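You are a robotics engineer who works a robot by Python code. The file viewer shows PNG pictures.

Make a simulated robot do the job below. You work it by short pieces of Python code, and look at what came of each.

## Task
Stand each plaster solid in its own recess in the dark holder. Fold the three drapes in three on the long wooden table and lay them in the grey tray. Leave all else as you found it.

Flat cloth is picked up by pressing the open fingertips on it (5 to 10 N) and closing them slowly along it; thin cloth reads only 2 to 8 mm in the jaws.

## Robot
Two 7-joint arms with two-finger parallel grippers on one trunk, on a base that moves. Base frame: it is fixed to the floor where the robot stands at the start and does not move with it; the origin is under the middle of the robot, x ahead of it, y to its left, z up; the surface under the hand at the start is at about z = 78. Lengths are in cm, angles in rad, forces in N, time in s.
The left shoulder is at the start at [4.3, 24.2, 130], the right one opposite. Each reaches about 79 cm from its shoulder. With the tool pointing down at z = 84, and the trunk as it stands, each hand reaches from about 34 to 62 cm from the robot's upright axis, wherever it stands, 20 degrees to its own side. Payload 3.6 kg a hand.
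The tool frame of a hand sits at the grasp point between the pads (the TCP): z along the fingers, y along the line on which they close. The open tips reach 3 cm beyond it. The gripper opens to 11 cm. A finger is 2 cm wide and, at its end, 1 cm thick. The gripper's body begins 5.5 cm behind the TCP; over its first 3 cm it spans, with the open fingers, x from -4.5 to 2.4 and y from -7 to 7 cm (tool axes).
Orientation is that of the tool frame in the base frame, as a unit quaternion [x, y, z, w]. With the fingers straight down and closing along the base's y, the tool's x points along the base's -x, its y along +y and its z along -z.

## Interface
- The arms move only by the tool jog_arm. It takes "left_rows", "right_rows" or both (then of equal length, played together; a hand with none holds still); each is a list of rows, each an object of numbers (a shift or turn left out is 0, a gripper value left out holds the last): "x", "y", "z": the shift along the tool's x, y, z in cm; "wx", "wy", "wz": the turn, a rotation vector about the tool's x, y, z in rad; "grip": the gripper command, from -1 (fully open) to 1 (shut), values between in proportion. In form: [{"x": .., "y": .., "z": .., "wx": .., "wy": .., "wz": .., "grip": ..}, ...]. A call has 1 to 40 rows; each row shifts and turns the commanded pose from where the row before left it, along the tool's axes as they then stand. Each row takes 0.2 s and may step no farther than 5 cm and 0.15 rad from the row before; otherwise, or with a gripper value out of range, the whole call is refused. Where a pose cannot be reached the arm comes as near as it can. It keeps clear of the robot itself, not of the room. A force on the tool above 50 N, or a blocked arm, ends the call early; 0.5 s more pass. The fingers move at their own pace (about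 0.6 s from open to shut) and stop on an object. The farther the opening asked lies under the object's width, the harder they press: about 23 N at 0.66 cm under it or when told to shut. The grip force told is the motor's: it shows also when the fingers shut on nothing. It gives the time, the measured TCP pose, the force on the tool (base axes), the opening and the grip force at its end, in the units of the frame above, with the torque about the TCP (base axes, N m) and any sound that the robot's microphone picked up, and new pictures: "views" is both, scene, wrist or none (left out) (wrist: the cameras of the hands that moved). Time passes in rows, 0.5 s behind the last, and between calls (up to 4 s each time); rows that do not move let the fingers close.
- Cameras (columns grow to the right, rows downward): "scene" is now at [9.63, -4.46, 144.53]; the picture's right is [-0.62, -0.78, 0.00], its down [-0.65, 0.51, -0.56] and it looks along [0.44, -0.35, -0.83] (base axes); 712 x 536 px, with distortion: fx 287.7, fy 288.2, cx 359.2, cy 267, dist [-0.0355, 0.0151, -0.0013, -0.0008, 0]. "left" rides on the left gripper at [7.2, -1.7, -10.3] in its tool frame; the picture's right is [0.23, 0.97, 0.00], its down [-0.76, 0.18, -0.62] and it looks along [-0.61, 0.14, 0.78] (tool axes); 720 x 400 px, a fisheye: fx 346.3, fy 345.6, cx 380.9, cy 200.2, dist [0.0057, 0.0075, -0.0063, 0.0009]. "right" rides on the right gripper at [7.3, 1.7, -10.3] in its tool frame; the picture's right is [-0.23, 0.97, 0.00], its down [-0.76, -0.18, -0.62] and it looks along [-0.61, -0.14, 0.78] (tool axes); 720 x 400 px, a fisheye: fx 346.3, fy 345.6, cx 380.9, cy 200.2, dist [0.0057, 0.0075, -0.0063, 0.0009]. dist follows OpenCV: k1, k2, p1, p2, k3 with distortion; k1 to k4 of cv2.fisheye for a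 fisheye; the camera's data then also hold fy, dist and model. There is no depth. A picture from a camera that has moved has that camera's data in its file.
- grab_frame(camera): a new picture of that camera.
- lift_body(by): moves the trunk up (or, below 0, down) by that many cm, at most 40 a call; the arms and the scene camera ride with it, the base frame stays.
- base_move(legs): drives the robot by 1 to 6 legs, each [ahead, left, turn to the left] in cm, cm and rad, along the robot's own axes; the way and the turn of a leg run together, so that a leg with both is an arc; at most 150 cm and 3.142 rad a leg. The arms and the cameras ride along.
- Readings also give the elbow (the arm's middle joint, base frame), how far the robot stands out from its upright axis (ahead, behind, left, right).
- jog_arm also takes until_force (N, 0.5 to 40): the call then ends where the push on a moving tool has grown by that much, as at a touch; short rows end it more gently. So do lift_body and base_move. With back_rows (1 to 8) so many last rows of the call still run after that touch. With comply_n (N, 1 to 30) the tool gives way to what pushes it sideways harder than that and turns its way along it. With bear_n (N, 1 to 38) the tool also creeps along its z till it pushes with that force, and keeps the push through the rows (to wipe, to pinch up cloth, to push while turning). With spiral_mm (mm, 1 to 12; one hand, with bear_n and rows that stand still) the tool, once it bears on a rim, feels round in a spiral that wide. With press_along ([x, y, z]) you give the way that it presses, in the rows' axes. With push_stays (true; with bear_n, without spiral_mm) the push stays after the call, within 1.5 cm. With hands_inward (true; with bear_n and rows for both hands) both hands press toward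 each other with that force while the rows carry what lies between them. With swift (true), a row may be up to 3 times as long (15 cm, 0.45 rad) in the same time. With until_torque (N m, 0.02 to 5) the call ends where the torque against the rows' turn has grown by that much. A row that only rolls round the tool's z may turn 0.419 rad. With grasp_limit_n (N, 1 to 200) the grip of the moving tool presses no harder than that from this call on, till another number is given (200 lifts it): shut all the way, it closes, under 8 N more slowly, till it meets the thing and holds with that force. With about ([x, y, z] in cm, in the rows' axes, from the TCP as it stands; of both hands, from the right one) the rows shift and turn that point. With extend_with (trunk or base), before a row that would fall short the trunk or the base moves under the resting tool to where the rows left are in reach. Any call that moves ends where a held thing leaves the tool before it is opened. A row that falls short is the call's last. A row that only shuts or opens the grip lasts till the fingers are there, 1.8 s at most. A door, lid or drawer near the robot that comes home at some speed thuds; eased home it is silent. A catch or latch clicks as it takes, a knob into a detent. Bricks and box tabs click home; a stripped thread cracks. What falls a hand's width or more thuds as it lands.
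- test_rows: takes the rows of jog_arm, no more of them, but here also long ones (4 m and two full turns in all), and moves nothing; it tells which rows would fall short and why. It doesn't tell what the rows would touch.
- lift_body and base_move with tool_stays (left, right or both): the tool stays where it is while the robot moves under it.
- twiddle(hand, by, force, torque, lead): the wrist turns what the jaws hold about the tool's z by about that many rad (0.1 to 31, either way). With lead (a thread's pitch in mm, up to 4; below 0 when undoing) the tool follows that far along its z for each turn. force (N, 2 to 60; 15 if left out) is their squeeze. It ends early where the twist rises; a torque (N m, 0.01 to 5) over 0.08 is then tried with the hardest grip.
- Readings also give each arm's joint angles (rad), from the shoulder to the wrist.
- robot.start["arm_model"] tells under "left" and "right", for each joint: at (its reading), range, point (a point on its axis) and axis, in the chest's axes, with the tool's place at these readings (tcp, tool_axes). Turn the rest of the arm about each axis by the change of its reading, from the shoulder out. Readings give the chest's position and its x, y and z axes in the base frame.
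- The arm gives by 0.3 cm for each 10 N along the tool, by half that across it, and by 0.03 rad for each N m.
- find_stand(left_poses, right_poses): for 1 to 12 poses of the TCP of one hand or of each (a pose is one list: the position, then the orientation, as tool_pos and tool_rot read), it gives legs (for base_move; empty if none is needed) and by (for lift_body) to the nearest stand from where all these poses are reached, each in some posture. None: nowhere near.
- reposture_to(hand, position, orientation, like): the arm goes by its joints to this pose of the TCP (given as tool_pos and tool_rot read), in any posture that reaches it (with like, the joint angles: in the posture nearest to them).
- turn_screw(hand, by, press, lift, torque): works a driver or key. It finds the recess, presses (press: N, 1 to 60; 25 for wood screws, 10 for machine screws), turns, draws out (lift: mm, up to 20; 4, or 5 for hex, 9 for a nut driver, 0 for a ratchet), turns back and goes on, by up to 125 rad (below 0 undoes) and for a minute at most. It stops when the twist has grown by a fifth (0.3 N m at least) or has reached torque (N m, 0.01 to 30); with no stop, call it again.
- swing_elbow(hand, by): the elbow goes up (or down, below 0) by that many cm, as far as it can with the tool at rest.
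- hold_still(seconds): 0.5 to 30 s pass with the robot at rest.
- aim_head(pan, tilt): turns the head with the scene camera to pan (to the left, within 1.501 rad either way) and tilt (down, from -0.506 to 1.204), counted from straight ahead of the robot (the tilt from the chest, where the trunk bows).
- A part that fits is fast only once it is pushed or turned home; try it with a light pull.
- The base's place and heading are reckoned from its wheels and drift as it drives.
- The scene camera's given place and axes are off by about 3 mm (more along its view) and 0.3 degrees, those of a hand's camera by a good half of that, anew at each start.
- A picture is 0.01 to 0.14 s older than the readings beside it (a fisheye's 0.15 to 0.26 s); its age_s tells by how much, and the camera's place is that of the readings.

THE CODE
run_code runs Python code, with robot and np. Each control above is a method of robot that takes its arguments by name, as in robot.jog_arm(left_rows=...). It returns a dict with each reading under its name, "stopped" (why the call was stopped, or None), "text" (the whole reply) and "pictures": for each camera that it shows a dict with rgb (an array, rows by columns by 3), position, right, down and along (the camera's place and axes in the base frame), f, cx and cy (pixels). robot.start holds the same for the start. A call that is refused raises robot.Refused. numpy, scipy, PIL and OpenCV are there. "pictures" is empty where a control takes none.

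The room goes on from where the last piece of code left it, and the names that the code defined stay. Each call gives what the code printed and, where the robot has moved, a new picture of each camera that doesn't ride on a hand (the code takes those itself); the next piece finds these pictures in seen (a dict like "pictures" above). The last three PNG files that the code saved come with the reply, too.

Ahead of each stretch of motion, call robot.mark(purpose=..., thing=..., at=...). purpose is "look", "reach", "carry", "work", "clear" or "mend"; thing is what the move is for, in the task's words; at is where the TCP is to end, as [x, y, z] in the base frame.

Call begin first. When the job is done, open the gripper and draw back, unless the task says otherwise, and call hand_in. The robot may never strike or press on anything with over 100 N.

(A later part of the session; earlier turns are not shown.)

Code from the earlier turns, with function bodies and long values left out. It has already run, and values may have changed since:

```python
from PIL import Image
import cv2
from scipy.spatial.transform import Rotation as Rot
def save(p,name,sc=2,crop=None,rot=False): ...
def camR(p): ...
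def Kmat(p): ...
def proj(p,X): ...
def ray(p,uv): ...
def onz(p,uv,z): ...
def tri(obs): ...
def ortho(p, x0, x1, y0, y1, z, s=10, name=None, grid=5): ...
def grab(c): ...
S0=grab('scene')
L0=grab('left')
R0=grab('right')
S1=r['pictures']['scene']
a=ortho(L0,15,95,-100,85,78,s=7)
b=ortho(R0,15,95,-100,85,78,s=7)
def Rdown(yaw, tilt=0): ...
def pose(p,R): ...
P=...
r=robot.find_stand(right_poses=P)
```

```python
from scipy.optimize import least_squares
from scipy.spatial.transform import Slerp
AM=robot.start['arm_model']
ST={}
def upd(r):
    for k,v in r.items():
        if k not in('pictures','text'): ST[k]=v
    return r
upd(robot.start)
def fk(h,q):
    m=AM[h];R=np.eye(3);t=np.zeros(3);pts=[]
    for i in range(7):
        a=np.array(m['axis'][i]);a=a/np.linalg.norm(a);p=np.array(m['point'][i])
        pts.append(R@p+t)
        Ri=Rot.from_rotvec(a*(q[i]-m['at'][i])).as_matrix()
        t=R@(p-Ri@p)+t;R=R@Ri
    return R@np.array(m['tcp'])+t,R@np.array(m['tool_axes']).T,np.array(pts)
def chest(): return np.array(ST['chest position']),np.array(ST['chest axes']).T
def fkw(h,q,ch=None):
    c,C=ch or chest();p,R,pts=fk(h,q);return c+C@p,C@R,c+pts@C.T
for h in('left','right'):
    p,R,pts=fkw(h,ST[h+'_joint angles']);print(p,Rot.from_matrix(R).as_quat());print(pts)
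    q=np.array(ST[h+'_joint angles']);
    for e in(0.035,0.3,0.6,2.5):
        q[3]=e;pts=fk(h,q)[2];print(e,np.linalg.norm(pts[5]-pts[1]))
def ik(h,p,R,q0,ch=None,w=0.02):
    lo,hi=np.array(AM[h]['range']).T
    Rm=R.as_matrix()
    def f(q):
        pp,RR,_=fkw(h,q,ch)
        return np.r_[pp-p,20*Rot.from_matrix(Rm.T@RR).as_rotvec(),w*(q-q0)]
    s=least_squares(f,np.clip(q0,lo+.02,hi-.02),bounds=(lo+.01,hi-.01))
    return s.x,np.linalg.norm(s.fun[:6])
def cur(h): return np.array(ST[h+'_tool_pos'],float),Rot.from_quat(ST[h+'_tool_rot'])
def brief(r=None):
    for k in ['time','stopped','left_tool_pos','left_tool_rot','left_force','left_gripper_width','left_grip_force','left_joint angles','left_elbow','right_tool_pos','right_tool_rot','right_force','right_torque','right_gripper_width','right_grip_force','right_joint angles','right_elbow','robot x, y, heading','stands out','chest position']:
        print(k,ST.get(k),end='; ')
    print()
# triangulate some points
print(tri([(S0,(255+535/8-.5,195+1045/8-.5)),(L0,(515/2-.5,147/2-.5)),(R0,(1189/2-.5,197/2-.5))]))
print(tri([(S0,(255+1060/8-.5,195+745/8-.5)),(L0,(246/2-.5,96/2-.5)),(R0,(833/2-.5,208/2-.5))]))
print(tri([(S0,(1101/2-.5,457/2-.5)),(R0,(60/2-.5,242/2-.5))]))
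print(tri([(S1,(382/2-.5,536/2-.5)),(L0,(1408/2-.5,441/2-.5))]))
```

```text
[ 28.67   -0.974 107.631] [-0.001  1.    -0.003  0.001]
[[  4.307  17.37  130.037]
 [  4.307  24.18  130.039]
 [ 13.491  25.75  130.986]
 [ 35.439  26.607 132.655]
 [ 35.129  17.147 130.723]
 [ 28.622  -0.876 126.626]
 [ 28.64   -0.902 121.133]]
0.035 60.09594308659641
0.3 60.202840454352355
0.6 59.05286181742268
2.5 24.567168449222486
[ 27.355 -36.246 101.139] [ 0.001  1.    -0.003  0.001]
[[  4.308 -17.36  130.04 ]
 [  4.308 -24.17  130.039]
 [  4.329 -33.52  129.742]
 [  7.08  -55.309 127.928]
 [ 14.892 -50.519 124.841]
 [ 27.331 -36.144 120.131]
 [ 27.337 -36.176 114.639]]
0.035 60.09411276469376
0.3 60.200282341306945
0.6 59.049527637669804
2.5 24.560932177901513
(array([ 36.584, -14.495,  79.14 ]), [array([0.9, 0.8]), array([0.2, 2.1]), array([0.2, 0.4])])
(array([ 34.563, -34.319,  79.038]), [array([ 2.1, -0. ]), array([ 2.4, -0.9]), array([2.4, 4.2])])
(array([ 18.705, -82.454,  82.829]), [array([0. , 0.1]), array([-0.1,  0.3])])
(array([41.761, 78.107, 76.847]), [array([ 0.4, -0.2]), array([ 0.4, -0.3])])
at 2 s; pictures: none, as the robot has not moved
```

```python
def plan(h,wps,v=4.0,w=0.13,ease=True,start=None,n=None,blend=0.0):
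    """wps: list of (pos,Rot or None,grip or None). Returns list of poses (p,R,g) per row along a corner-rounded path."""
    p0,R0_=start or cur(h)
    P=[p0];Rs=[R0_];G=[GR[h]]
    for wp in wps:
        P.append(np.array(wp[0],float));Rs.append(wp[1] if len(wp)>1 and wp[1] is not None else Rs[-1]);G.append(wp[2] if len(wp)>2 and wp[2] is not None else G[-1])
    P=np.array(P)
    d=[max(np.linalg.norm(P[i+1]-P[i])/v,(Rs[i].inv()*Rs[i+1]).magnitude()/w,1e-3) for i in range(len(P)-1)]
    T=np.r_[0,np.cumsum(d)]
    N=n or max(1,int(np.ceil(T[-1]+(1.5 if ease else 0))))
    if ease and N>2:
        wts=np.ones(N);wts[0]=.5;wts[-1]=.35
        if N>4: wts[-2]=.7
        u=np.cumsum(wts)/wts.sum()
    else: u=np.arange(1,N+1)/N
    sl=Slerp(T,Rot.concatenate(Rs))
    out=[]
    for t in u*T[-1]:
        t=min(t,T[-1]);b=min(blend,t,T[-1]-t)
        ts=np.linspace(t-b,t+b,9)
        p=np.array([np.interp(ts,T,P[:,k]).mean() for k in range(3)])
        out.append((p,sl(t),float(np.interp(t,T,G))))
    return out
def rows_of(h,poses,start=None):
    p,R=start or cur(h);rows=[]
    for (pn,Rn,g) in poses:
        s=R.inv().apply(pn-p);wv=(R.inv()*Rn).as_rotvec()
        rows.append(dict(x=float(s[0]),y=float(s[1]),z=float(s[2]),wx=float(wv[0]),wy=float(wv[1]),wz=float(wv[2]),grip=float(np.clip(g,-1,1))))
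        p,R=pn,Rn
    return rows
GR={'left':-1.0,'right':-1.0}
def gw(width): return 1-2*width/11.
def show(h):
    print('t',ST['time'],'stop',ST['stopped'],h,'pos',ST[h+'_tool_pos'],'rot',ST[h+'_tool_rot'],'F',ST[h+'_force'],'T',ST[h+'_torque'],'w',ST[h+'_gripper_width'],'gf',ST[h+'_grip_force'],'q',ST[h+'_joint angles'],'elb',ST[h+'_elbow'],'chest',ST['chest position'])
KNOWN=set(ST.keys())
def extra(r):
    for l in r['text'].split('\n'):
        if l.split(':')[0] not in KNOWN: print('  >>',l)
def test(h,wps,**kw):
    ps=plan(h,wps,**kw);t=robot.test_rows(**{h+'_rows':rows_of(h,ps)})['text'];print(len(ps),'rows:',t);return t
def go(h,wps,v=4.0,w=0.13,ease=True,n=None,blend=0.0,tail=0,quiet=False,**kw):
    ps=plan(h,wps,v=v,w=w,ease=ease,n=n,blend=blend);ps+= [ps[-1]]*tail
    r=upd(robot.jog_arm(**{h+'_rows':rows_of(h,ps)},**kw));GR[h]=ps[-1][2]
    if not quiet: show(h)
    extra(r)
    return r
def simq(h,poses,q0=None,ch=None):
    q=np.array(q0 if q0 is not None else ST[h+'_joint angles']);out=[]
    for p,R,g in poses:
        q,e=ik(h,p,R,q,ch);out.append((q,e))
    return out
for yaw in(-1.57,-1.2,-1.9):
    wp=[([27,34,110],Rdown(yaw))]
    test('left',wp);o=simq('left',plan('left',wp));print(o[-1],fkw('left',o[-1][0])[2][3])
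```

```text
14 rows: left hand would fall short: row 1, 2, 3, 4, 5, 6, 7, 8, 9, 10, 11, 12, 13, 14 (row 1: the arm would meet the robot's body; short by 1.0 cm and 0.052 rad; another posture of the arm reaches the last pose; with extend_with the robot looks for a place from which the rows are in reach)
(array([ 2.559,  1.556, -2.546,  2.493,  2.125, -1.854, -0.05 ]), np.float64(5.724776271292963e-06)) [  7.497  55.352 130.254]
11 rows: left hand would fall short: row 1, 2, 3, 4, 5, 6, 7, 8, 9, 10, 11 (row 1: the arm would meet the robot's body; short by 1.4 cm and 0.052 rad; another posture of the arm reaches the last pose; with extend_with the robot looks for a place from which the rows are in reach)
(array([ 2.556,  1.556, -2.543,  2.493,  2.125, -1.854,  0.32 ]), np.float64(7.447330518258293e-06)) [  7.498  55.352 130.254]
17 rows: left hand would fall short: row 1, 2, 3, 4, 5, 6, 7, 8, 9, 10, 11, 12, 13, 14, 15, 16, 17 (row 1: the arm would meet the robot's body; short by 0.9 cm and 0.052 rad; another posture of the arm reaches the last pose; with extend_with the robot looks for a place from which the rows are in reach)
(array([ 2.555,  1.556, -2.542,  2.493,  2.125, -1.855, -0.38 ]), np.float64(4.591288570705789e-06)) [  7.495  55.353 130.249]
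at 2 s; pictures: scene
```

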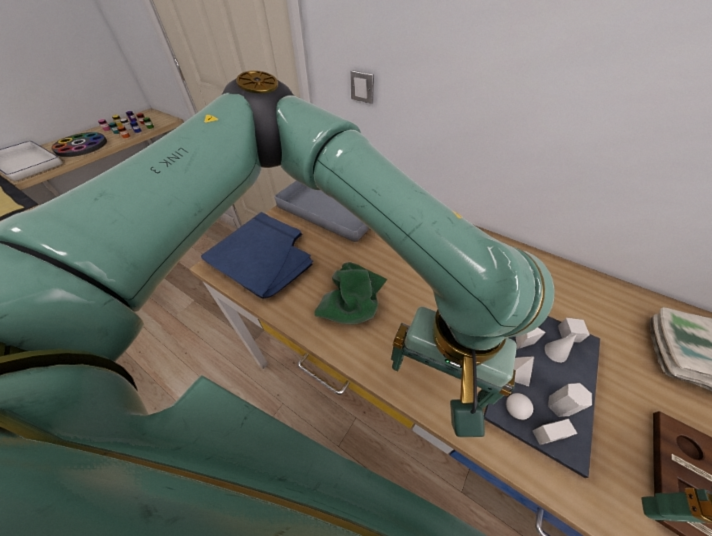

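```python
for wp in ([([35,6,107.6],Rdown(0)),([37,20,107],Rdown(-0.5)),([30,38,107],Rdown(-1.5))],
           [([34,2,107.6],Rdown(0)),([38,20,107],Rdown(-0.6)),([32,36,107],Rdown(-1.7))],
           [([34,2,107.6],Rdown(0)),([38,20,107],Rdown(-0.6)),([28,44,107],Rdown(-1.5))]):
    test('left',wp,blend=1.5);o=simq('left',plan('left',wp));print(o[-1],fkw('left',o[-1][0])[2][3])
```

```text
16 rows: every row is in reach
(array([ 1.515,  1.573, -1.607,  2.318,  2.006, -1.753, -0.207]), np.float64(3.3459023826198854e-06)) [  7.136  55.385 129.587]
17 rows: every row is in reach
(array([ 1.46 ,  1.469, -1.539,  2.283,  2.016, -1.778, -0.329]), np.float64(2.922413813958702e-06)) [ 10.309  54.921 129.065]
15 rows: every row is in reach
(array([ 1.524,  1.746, -1.622,  2.253,  2.012, -1.723, -0.461]), np.float64(4.013716097532388e-06)) [  1.726  55.409 130.171]
at 2 s; pictures: scene
```

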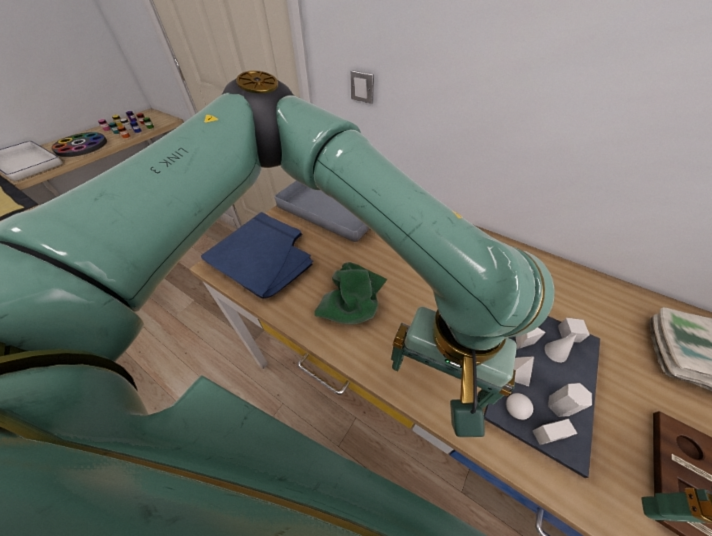

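```python
robot.mark(purpose='look',thing='room between trunk and table; left hand out of the way of the solids',at=[30,38,107])
r=go('left',[([35,6,107.6],Rdown(0)),([37,20,107],Rdown(-0.5)),([30,38,107],Rdown(-1.6))],blend=1.5)
L1=grab('left');save(L1,'a.png',2,rot=True)
S2=grab('scene');save(S2,'b.png',2)
brief()
```

```text
t 5.6 stop None left pos [29.93, 38.04, 107.06] rot [0.716, 0.698, 0.001, 0.002] F [0.0, 0.0, -0.5] T [0.0, 0.01, 0.0] w 11.0 gf 0.1 q [1.484, 1.58, -1.569, 2.323, 2.007, -1.752, -0.307] elb [6.89, 55.39, 129.59] chest [2.34, 0.02, 130.09]
  >> left joints allow a turn about the tool's z of: [2.618, -3.316]
time 5.6; stopped None; left_tool_pos [29.93, 38.04, 107.06]; left_tool_rot [0.716, 0.698, 0.001, 0.002]; left_force [0.0, 0.0, -0.5]; left_gripper_width 11.0; left_grip_force 0.1; left_joint angles [1.484, 1.58, -1.569, 2.323, 2.007, -1.752, -0.307]; left_elbow [6.89, 55.39, 129.59]; right_tool_pos [27.38, -36.3, 101.1]; right_tool_rot [0.002, 1.0, -0.003, 0.0]; right_force [-0.1, 0.1, 0.0]; right_torque [-0.01, -0.01, -0.01]; right_gripper_width 11.0; right_grip_force 0.2; right_joint angles [0.141, 1.541, -0.468, 2.381, 1.726, -1.59, 1.333]; right_elbow [7.1, -55.3, 127.9]; robot x, y, heading [-0.13, -0.03, 0.001]; stands out [37.0, 27.0, 62.0, 62.0]; chest position [2.34, 0.02, 130.09];
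at 6 s; pictures: scene, a.png, b.png
```

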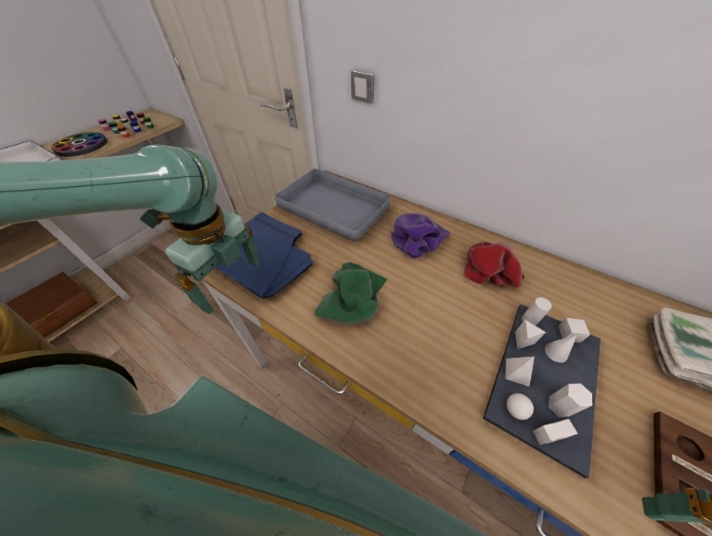

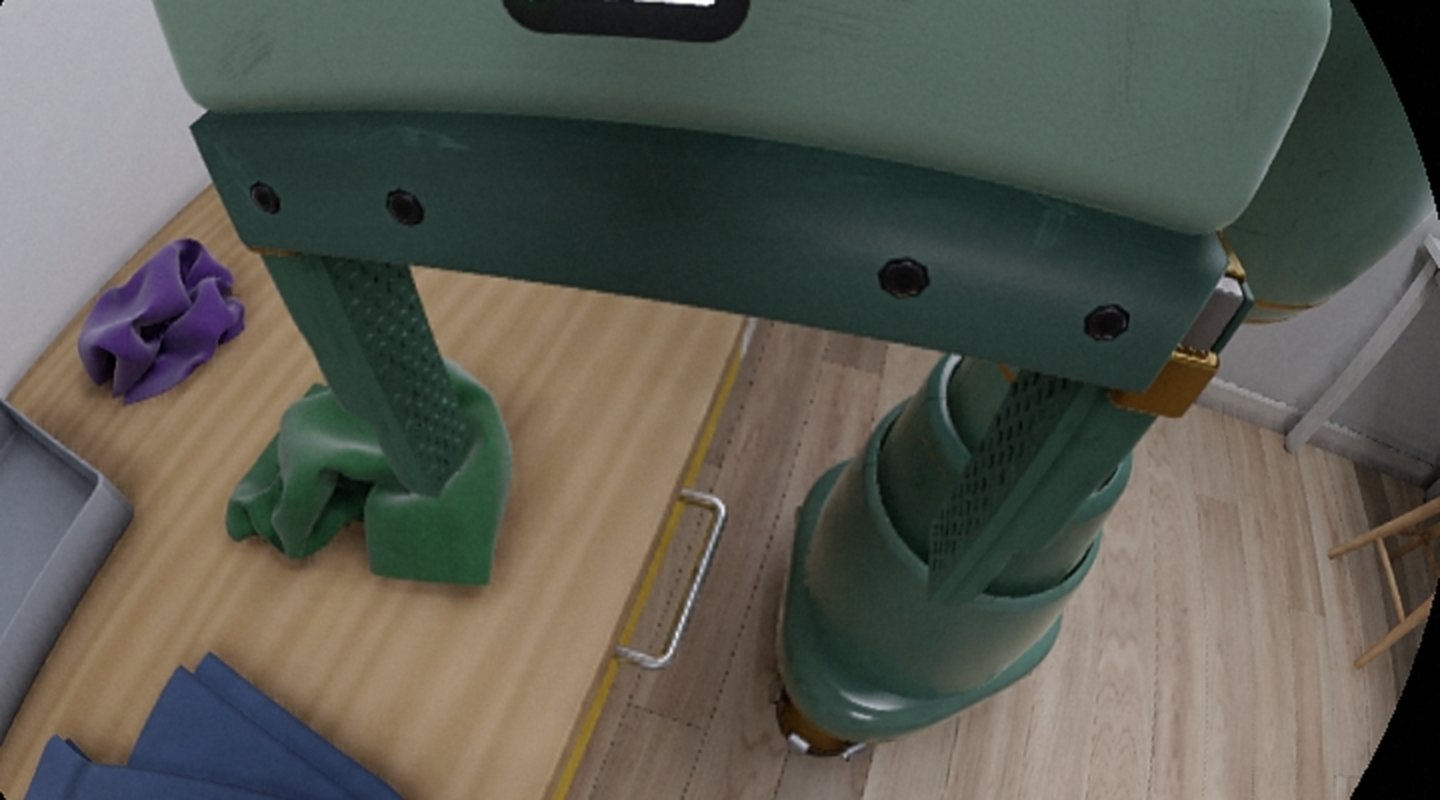

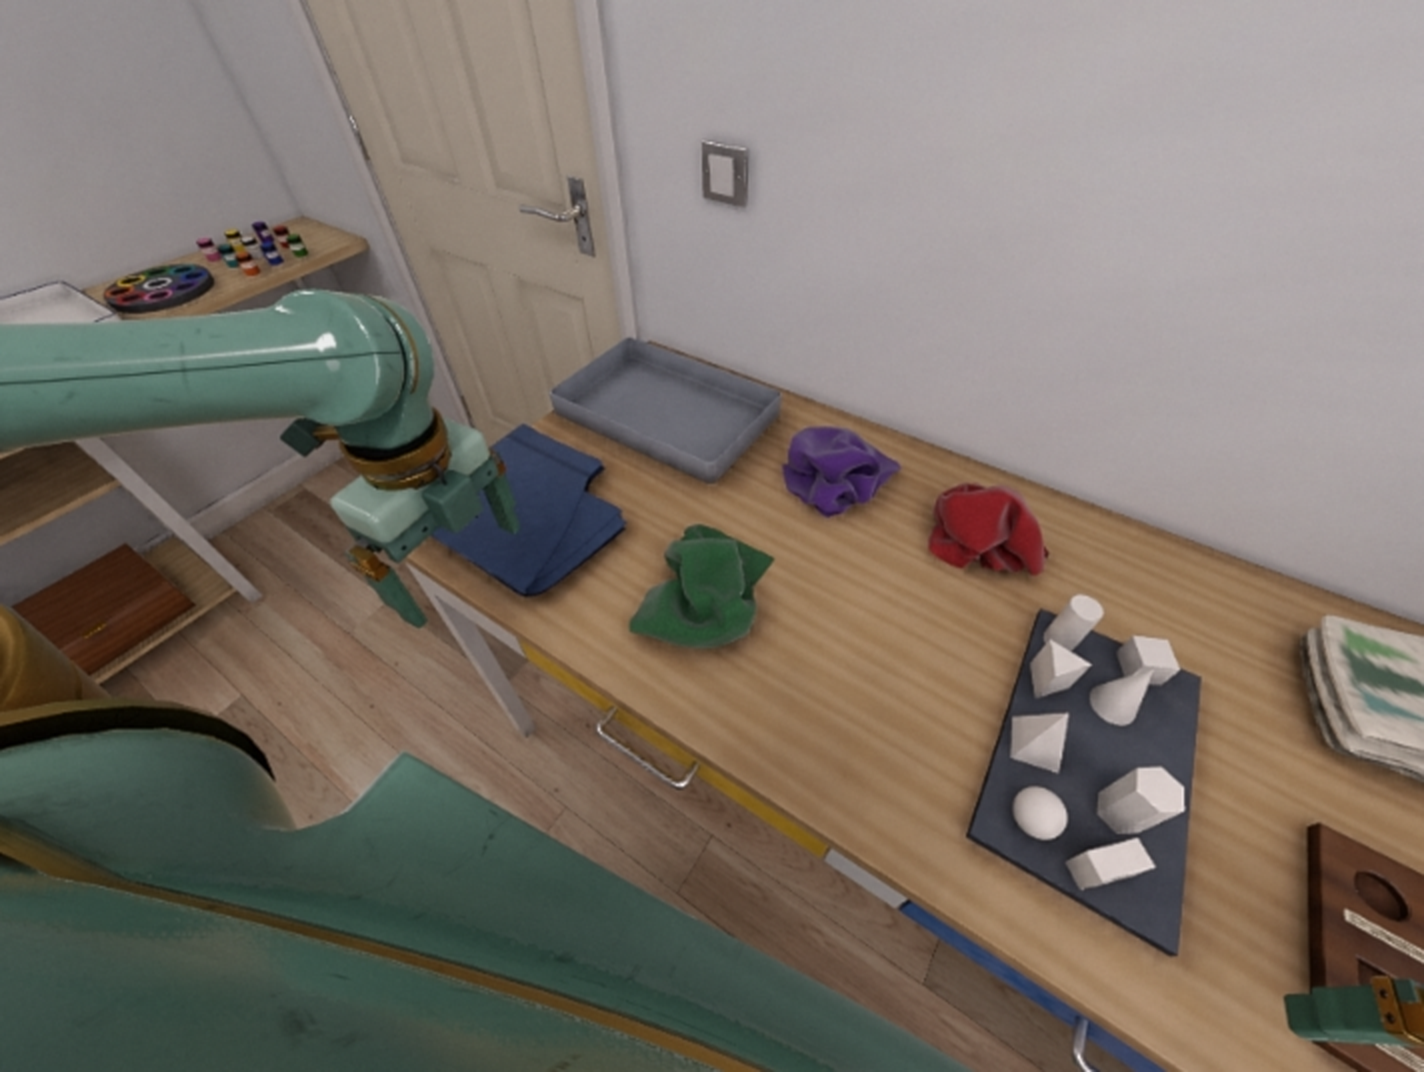

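```python
def side(p,x0,x1,z0,z1,y,s=8,grid=10):
    xs=np.arange(x1,x0,-1/s);zs=np.arange(z1,z0,-1/s)
    Z,X=np.meshgrid(zs,xs,indexing='ij')
    uv=proj(p,np.stack([X.ravel(),np.full(X.size,y),Z.ravel()],1)).astype(np.float32)
    im=cv2.remap(p['rgb'],uv[:,0].reshape(X.shape),uv[:,1].reshape(X.shape),cv2.INTER_CUBIC).copy()
    for z in np.arange(np.ceil(z0/grid)*grid,z1,grid):
        r=int((z1-z)*s);cv2.line(im,(0,r),(im.shape[1],r),(0,255,255),1);cv2.putText(im,'%g'%z,(2,r-2),0,.5,(255,255,0),1)
    for x in np.arange(np.ceil(x0/grid)*grid,x1,grid):
        c=int((x1-x)*s);cv2.line(im,(c,0),(c,im.shape[0]),(0,255,255),1);cv2.putText(im,'%g'%x,(c+2,14),0,.5,(255,255,0),1)
    return im
Image.fromarray(side(L1,-40,45,0,135,0)).save('a.png')
ortho(S2,25,110,-40,85,78,s=11,name='b.png');
```

```text
at 6 s; pictures: a.png, b.png
```

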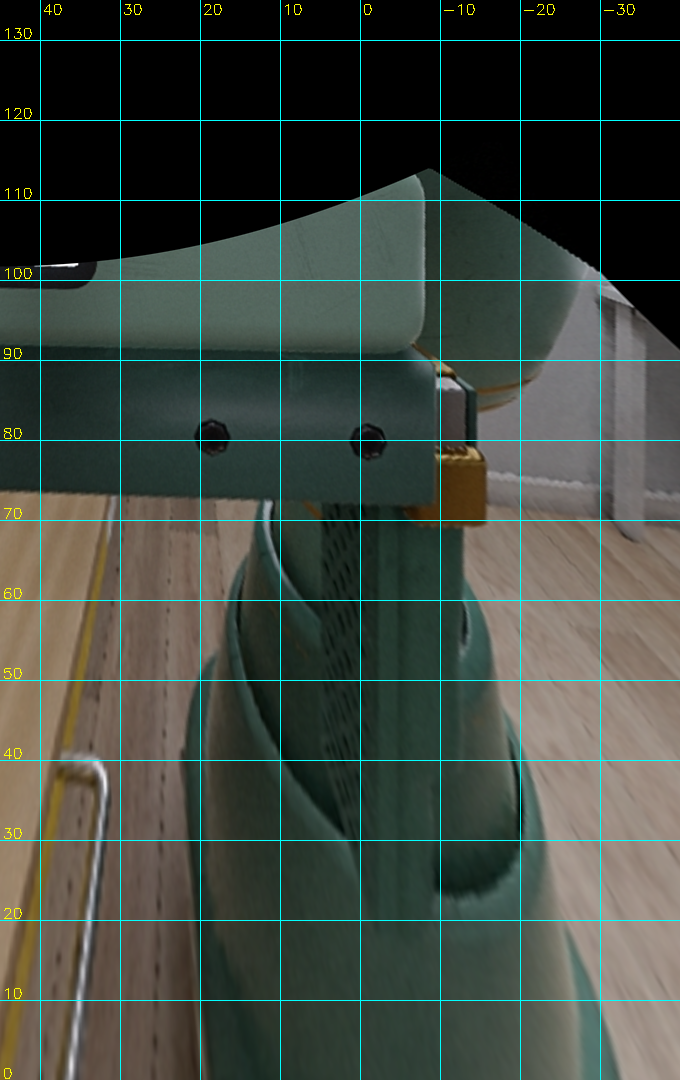

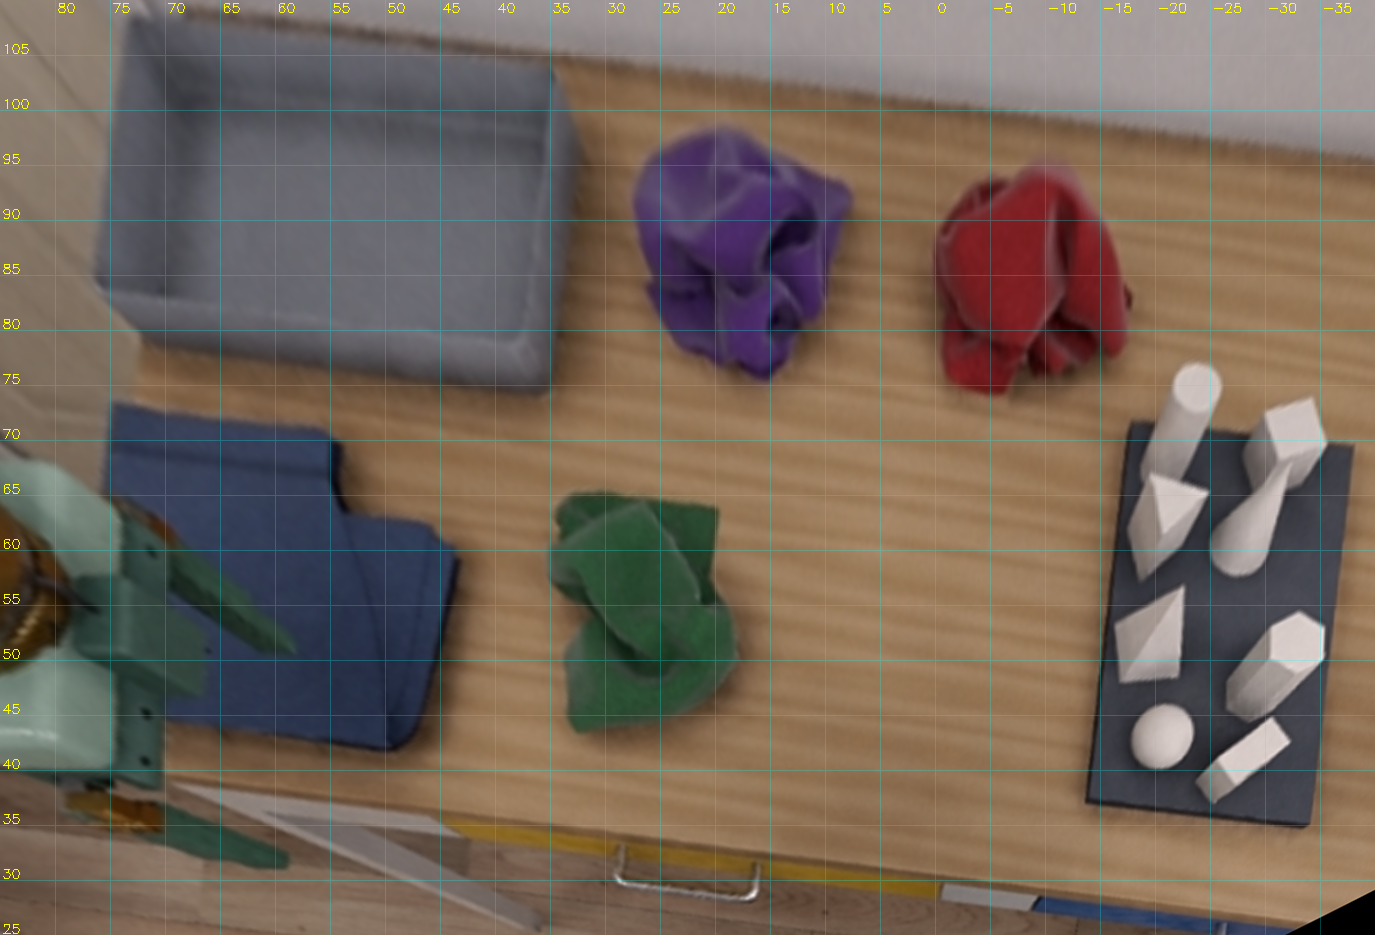

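```python
robot.mark(purpose='reach',thing='plaster solids',at=[41,-41,101])
th=0.45
# arc leg: displacement in own axes whose arc ends at (1,-20)
D=np.array([1.0,-20.0]);c=Rot.from_euler('z',-th/2).apply([*D,0])[:2]*(th/2)/np.sin(th/2)
print(c)
r=upd(robot.base_move(legs=[[float(c[0]),float(c[1]),th]]));extra(r);brief()
L2=grab('left');save(L2,'a.png',1.5,rot=True)
R1=grab('right');save(R1,'b.png',2,rot=True)
```

```text
[ -3.517 -19.886]
time 7.9; stopped None; left_tool_pos [12.29, 27.3, 107.06]; left_tool_rot [0.55, 0.835, 0.001, 0.001]; left_force [0.0, -0.3, 0.0]; left_gripper_width 11.0; left_grip_force 0.1; left_joint angles [1.484, 1.578, -1.571, 2.32, 2.007, -1.754, -0.305]; left_elbow [-15.91, 33.5, 129.59]; right_tool_pos [41.05, -41.3, 101.08]; right_tool_rot [-0.213, 0.977, -0.003, 0.001]; right_force [-0.1, -0.1, -0.1]; right_torque [0.01, -0.02, -0.01]; right_gripper_width 11.0; right_grip_force 0.1; right_joint angles [0.141, 1.541, -0.468, 2.381, 1.726, -1.59, 1.333]; right_elbow [30.61, -67.02, 127.89]; robot x, y, heading [0.81, -19.77, 0.439]; stands out [37.0, 30.0, 62.0, 62.0]; chest position [3.11, -18.86, 130.09];
at 8 s; pictures: scene, a.png, b.png
```

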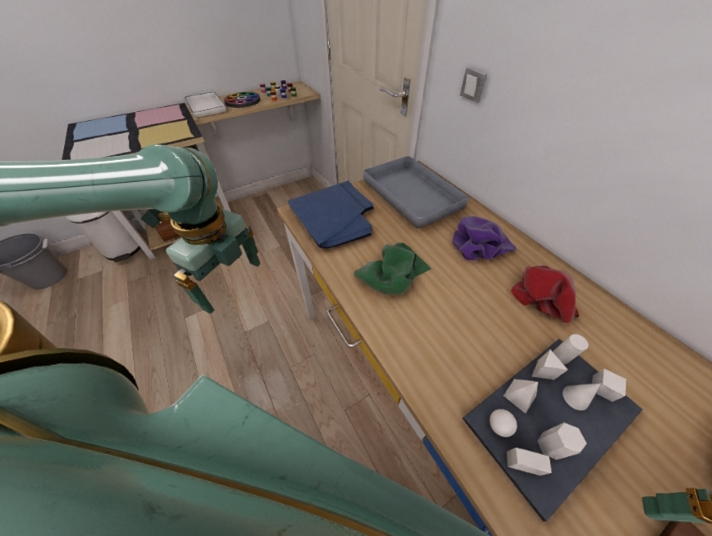

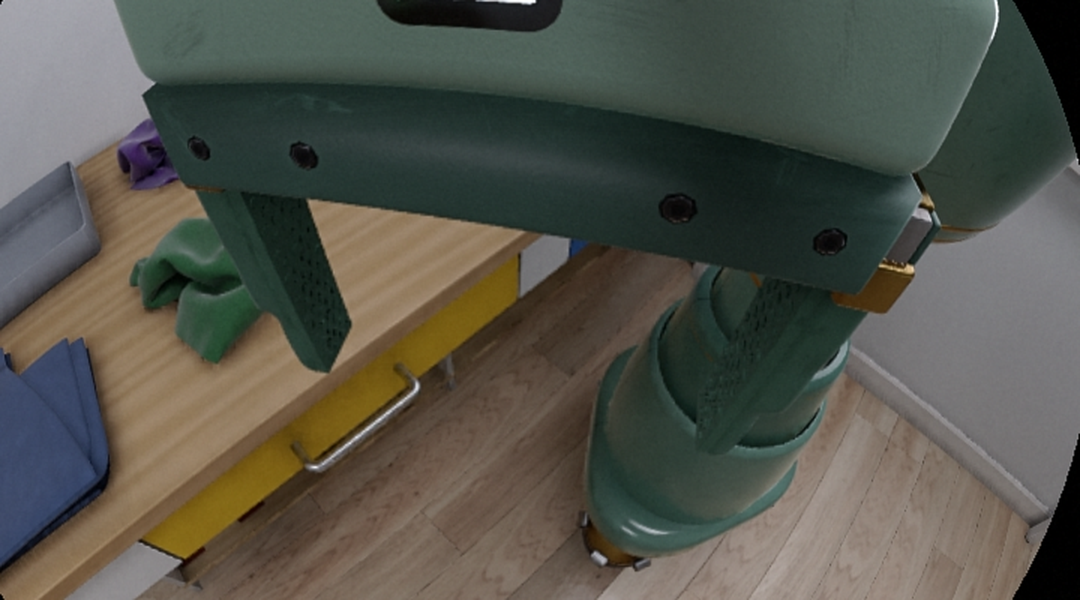

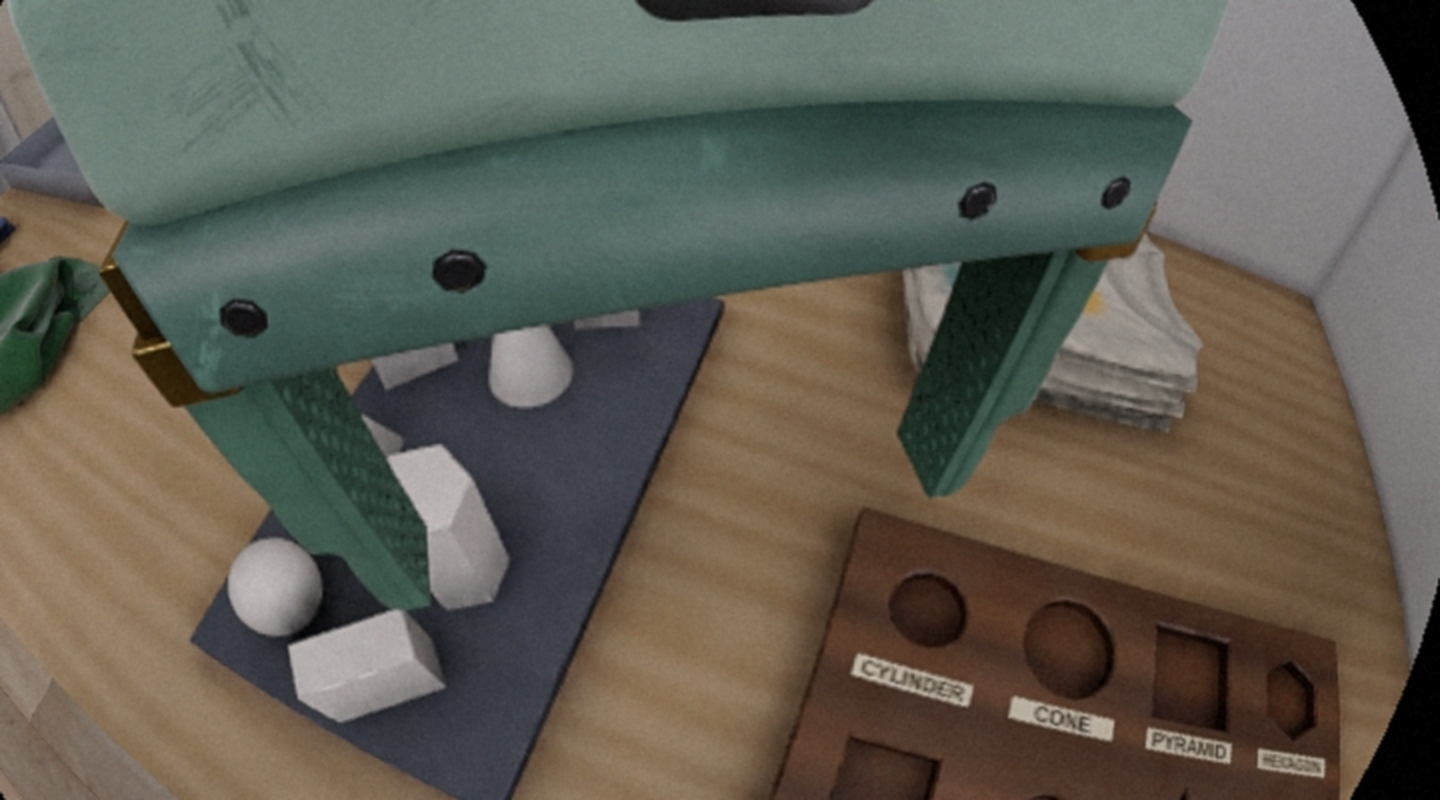

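```python
S3=seen['scene']
robot.mark(purpose='reach',thing='plaster solids',at=[41,-41,101])
r=upd(robot.lift_body(by=-14,tool_stays='right'));extra(r);brief();print(ST['chest axes'],ST['trunk travel left (down, up)'])
robot.mark(purpose='look',thing='plaster solids and dark holder',at=[41,-41,101])
r=upd(robot.aim_head(pan=-0.85,tilt=0.8));S4=r['pictures']['scene'];save(S4,'a.png',2)
L3=grab('left');save(L3,'b.png',1.5,rot=True)
```

```text
>> right hand out of reach, approached as far as the arm can: row 1
time 9.8; stopped None; left_tool_pos [12.25, 27.36, 99.45]; left_tool_rot [0.549, 0.836, 0.001, 0.001]; left_force [-0.2, -0.1, -0.2]; left_gripper_width 11.0; left_grip_force 0.1; left_joint angles [1.513, 1.632, -1.56, 2.379, 1.995, -1.744, -0.305]; left_elbow [-15.9, 33.61, 122.21]; right_tool_pos [41.02, -41.25, 101.15]; right_tool_rot [-0.213, 0.977, -0.002, 0.001]; right_force [-0.2, -0.1, 0.2]; right_torque [0.01, -0.02, 0.0]; right_gripper_width 11.0; right_grip_force 0.1; right_joint angles [0.316, 1.852, -0.433, 2.505, 1.969, -1.447, 1.269]; right_elbow [30.38, -66.19, 130.2]; robot x, y, heading [0.81, -19.78, 0.439]; stands out [37.0, 30.0, 62.0, 62.0]; chest position [4.73, -18.04, 122.55]; 
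[[0.9019, 0.4163, -0.1151], [-0.4191, 0.908, 0.0], [0.1045, 0.0482, 0.9934]] [-33.8, 42.5]
at 12 s; pictures: scene, a.png, b.png
```

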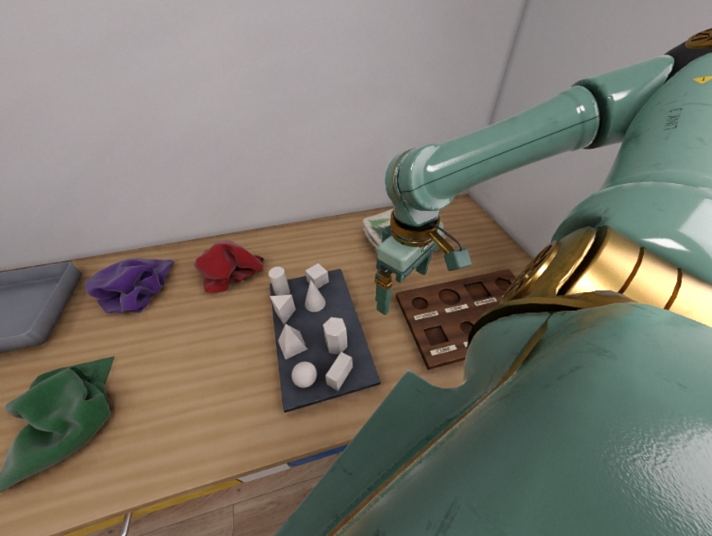

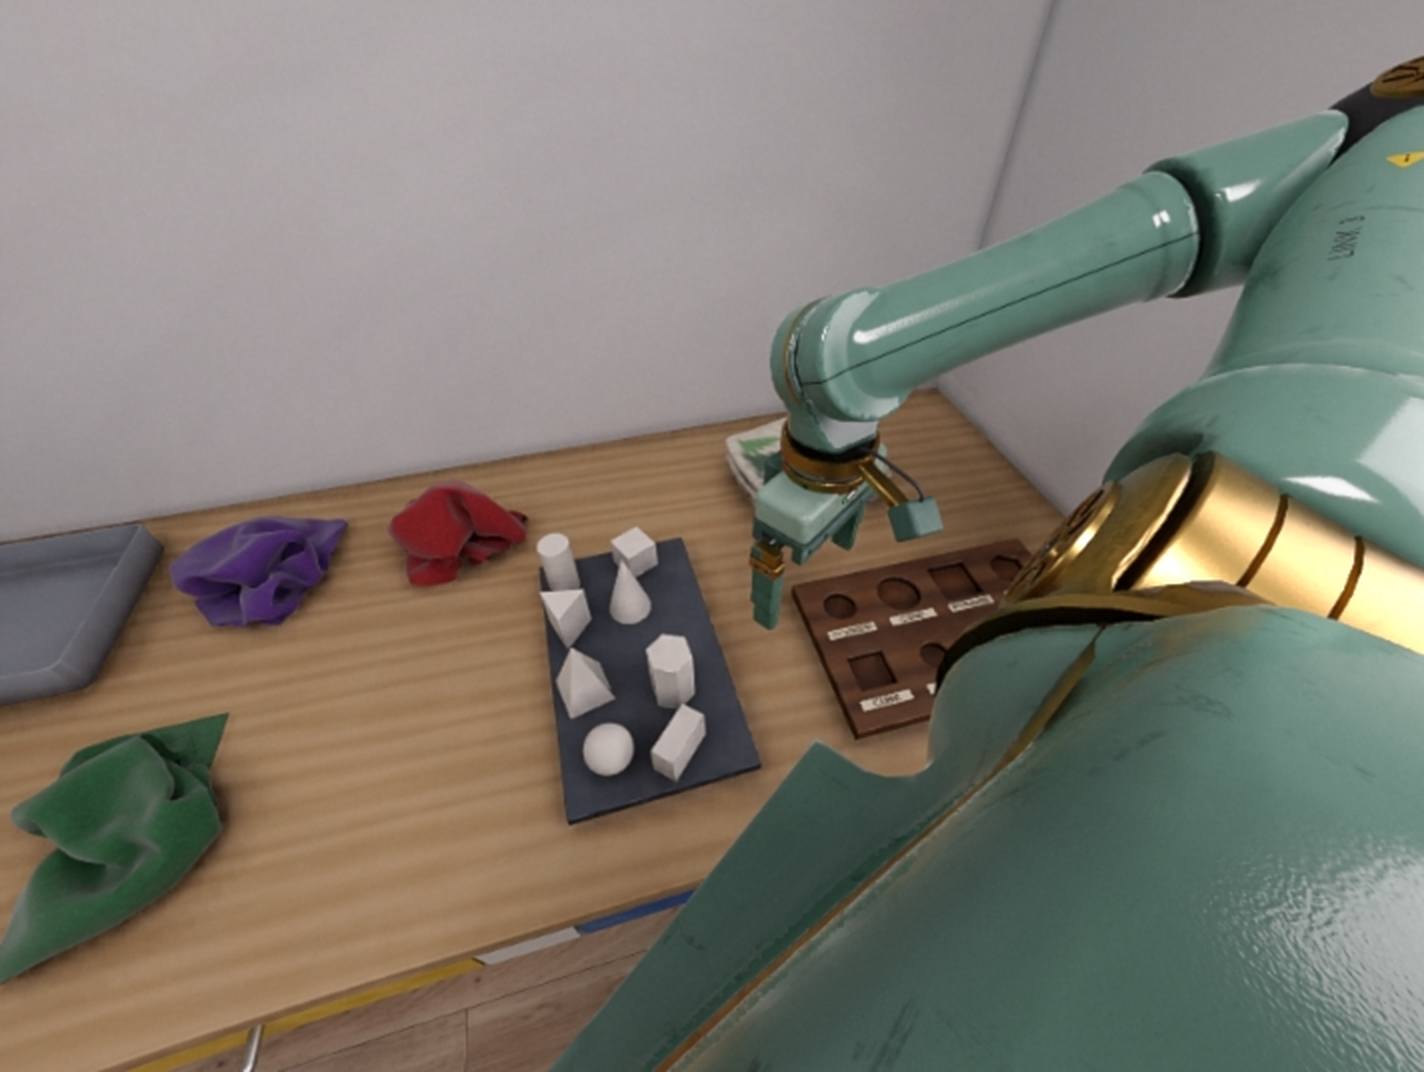

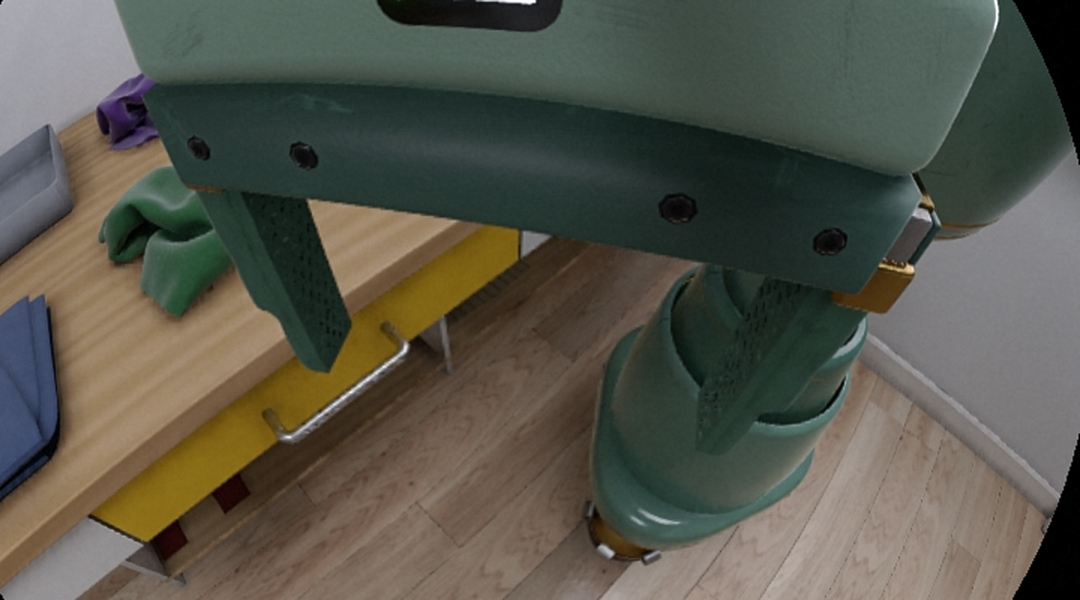

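```python
from scipy.spatial import ConvexHull
from scipy.ndimage import map_coordinates, gaussian_filter
def verts(kind,d):
    def ring(n,r,z,ph=0): a=ph+np.arange(n)*2*np.pi/n;return np.stack([r*np.cos(a),r*np.sin(a),np.full(n,z)],1)
    if kind in('block','cube'):
        a,b,h=d if kind=='block' else (d[0],d[0],d[1])
        return np.array([[sx*a/2,sy*b/2,z] for z in(0,h) for sx,sy in((1,1),(-1,1),(-1,-1),(1,-1))])
    if kind=='tri': r=d[0]/np.sqrt(3);return np.vstack([ring(3,r,0),ring(3,r,d[1])])
    if kind=='hex': r=d[0]/np.sqrt(3);return np.vstack([ring(6,r,0),ring(6,r,d[1])])
    if kind=='cyl': return np.vstack([ring(36,d[0]/2,0),ring(36,d[0]/2,d[1])])
    if kind=='cone': return np.vstack([ring(36,d[0]/2,0),[[0,0,d[1]]]])
    if kind=='pyr': return np.vstack([ring(4,d[0]/np.sqrt(2),0,np.pi/4),[[0,0,d[1]]]])
    if kind=='ball':
        i=np.arange(400)+.5;ph=np.arccos(1-2*i/400);t=np.pi*(1+5**.5)*i
        return d[0]/2*np.stack([np.cos(t)*np.sin(ph),np.sin(t)*np.sin(ph),1+np.cos(ph)],1)
def world(kind,o):
    R=Rot.from_euler('z',o['yaw'])
    if 'tilt' in o: R=Rot.from_rotvec([*o['tilt'],0])*R
    return R.apply(verts(kind,o['d']))+o['p']
def sil(p,V):
    c=V-p['position'];a=c.mean(0);a/=np.linalg.norm(a);e1=np.cross(a,[0.3,0.1,1]);e1/=np.linalg.norm(e1);e2=np.cross(a,e1)
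    q=np.stack([c@e1,c@e2],1)/(c@a)[:,None];hv=ConvexHull(q).vertices
    return [(hv[i],hv[(i+1)%len(hv)]) for i in range(len(hv))]
def outline(p,V,n=8):
    return np.vstack([proj(p,V[i]+np.linspace(0,1,n)[:,None]*(V[j]-V[i])) for i,j in sil(p,V)])
def draw(p,polys,name,sc=4,crop=None,rot=False,ret=False):
    H,W=p['rgb'].shape[:2]
    if crop is None:
        A=np.vstack(polys);crop=(max(0,int(A[:,0].min()-15)),max(0,int(A[:,1].min()-15)),min(W,int(A[:,0].max()+15)),min(H,int(A[:,1].max()+15)))
    if sc is None: sc=min(1300/(crop[2]-crop[0]),900/(crop[3]-crop[1]))
    im=Image.fromarray(p['rgb']).crop(crop);im=np.array(im.resize((int(im.width*sc),int(im.height*sc)),Image.BICUBIC))
    for i,u in enumerate(polys):
        q=((u+.5-crop[:2])*sc-.5)
        cv2.polylines(im,[np.round(q*16).astype(np.int32)],True,[(255,0,0),(0,255,0),(0,200,255),(255,255,0)][i%4],1,cv2.LINE_AA,4)
    if rot: im=im[::-1,::-1].copy()
    if name: Image.fromarray(im).save(name)
    return im
ZM=79.0
SOL={'block':dict(p=np.array([39.8,-26.3,ZM]),yaw=-0.9,d=[5.6,2.7,3.6]),
'ball':dict(p=np.array([41.6,-20,ZM]),yaw=0,d=[5.0]),
'hex':dict(p=np.array([46.7,-28.4,ZM]),yaw=0.3,d=[4.3,6.5]),
'pyr':dict(p=np.array([50,-19,ZM]),yaw=0.1,d=[5,6.5]),
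'tri':dict(p=np.array([59,-19.5,ZM]),yaw=0.7,d=[5.3,5]),
'cone':dict(p=np.array([59.3,-27,ZM]),yaw=0,d=[5,7.5]),
'cube':dict(p=np.array([66.3,-30.3,ZM]),yaw=0.3,d=[4.3,4.3]),
'cyl':dict(p=np.array([66.5,-20.3,ZM]),yaw=0,d=[3.8,7.5])}
def drawsol(p,name,keys=None,**kw): return draw(p,[outline(p,world(k,SOL[k])) for k in (keys or SOL)],name,**kw)
drawsol(S4,'a.png',sc=7);drawsol(S3,'b.png',sc=6);drawsol(R1,'c.png',sc=3.5,rot=True);
```

```text
at 12 s; pictures: a.png, b.png, c.png
```

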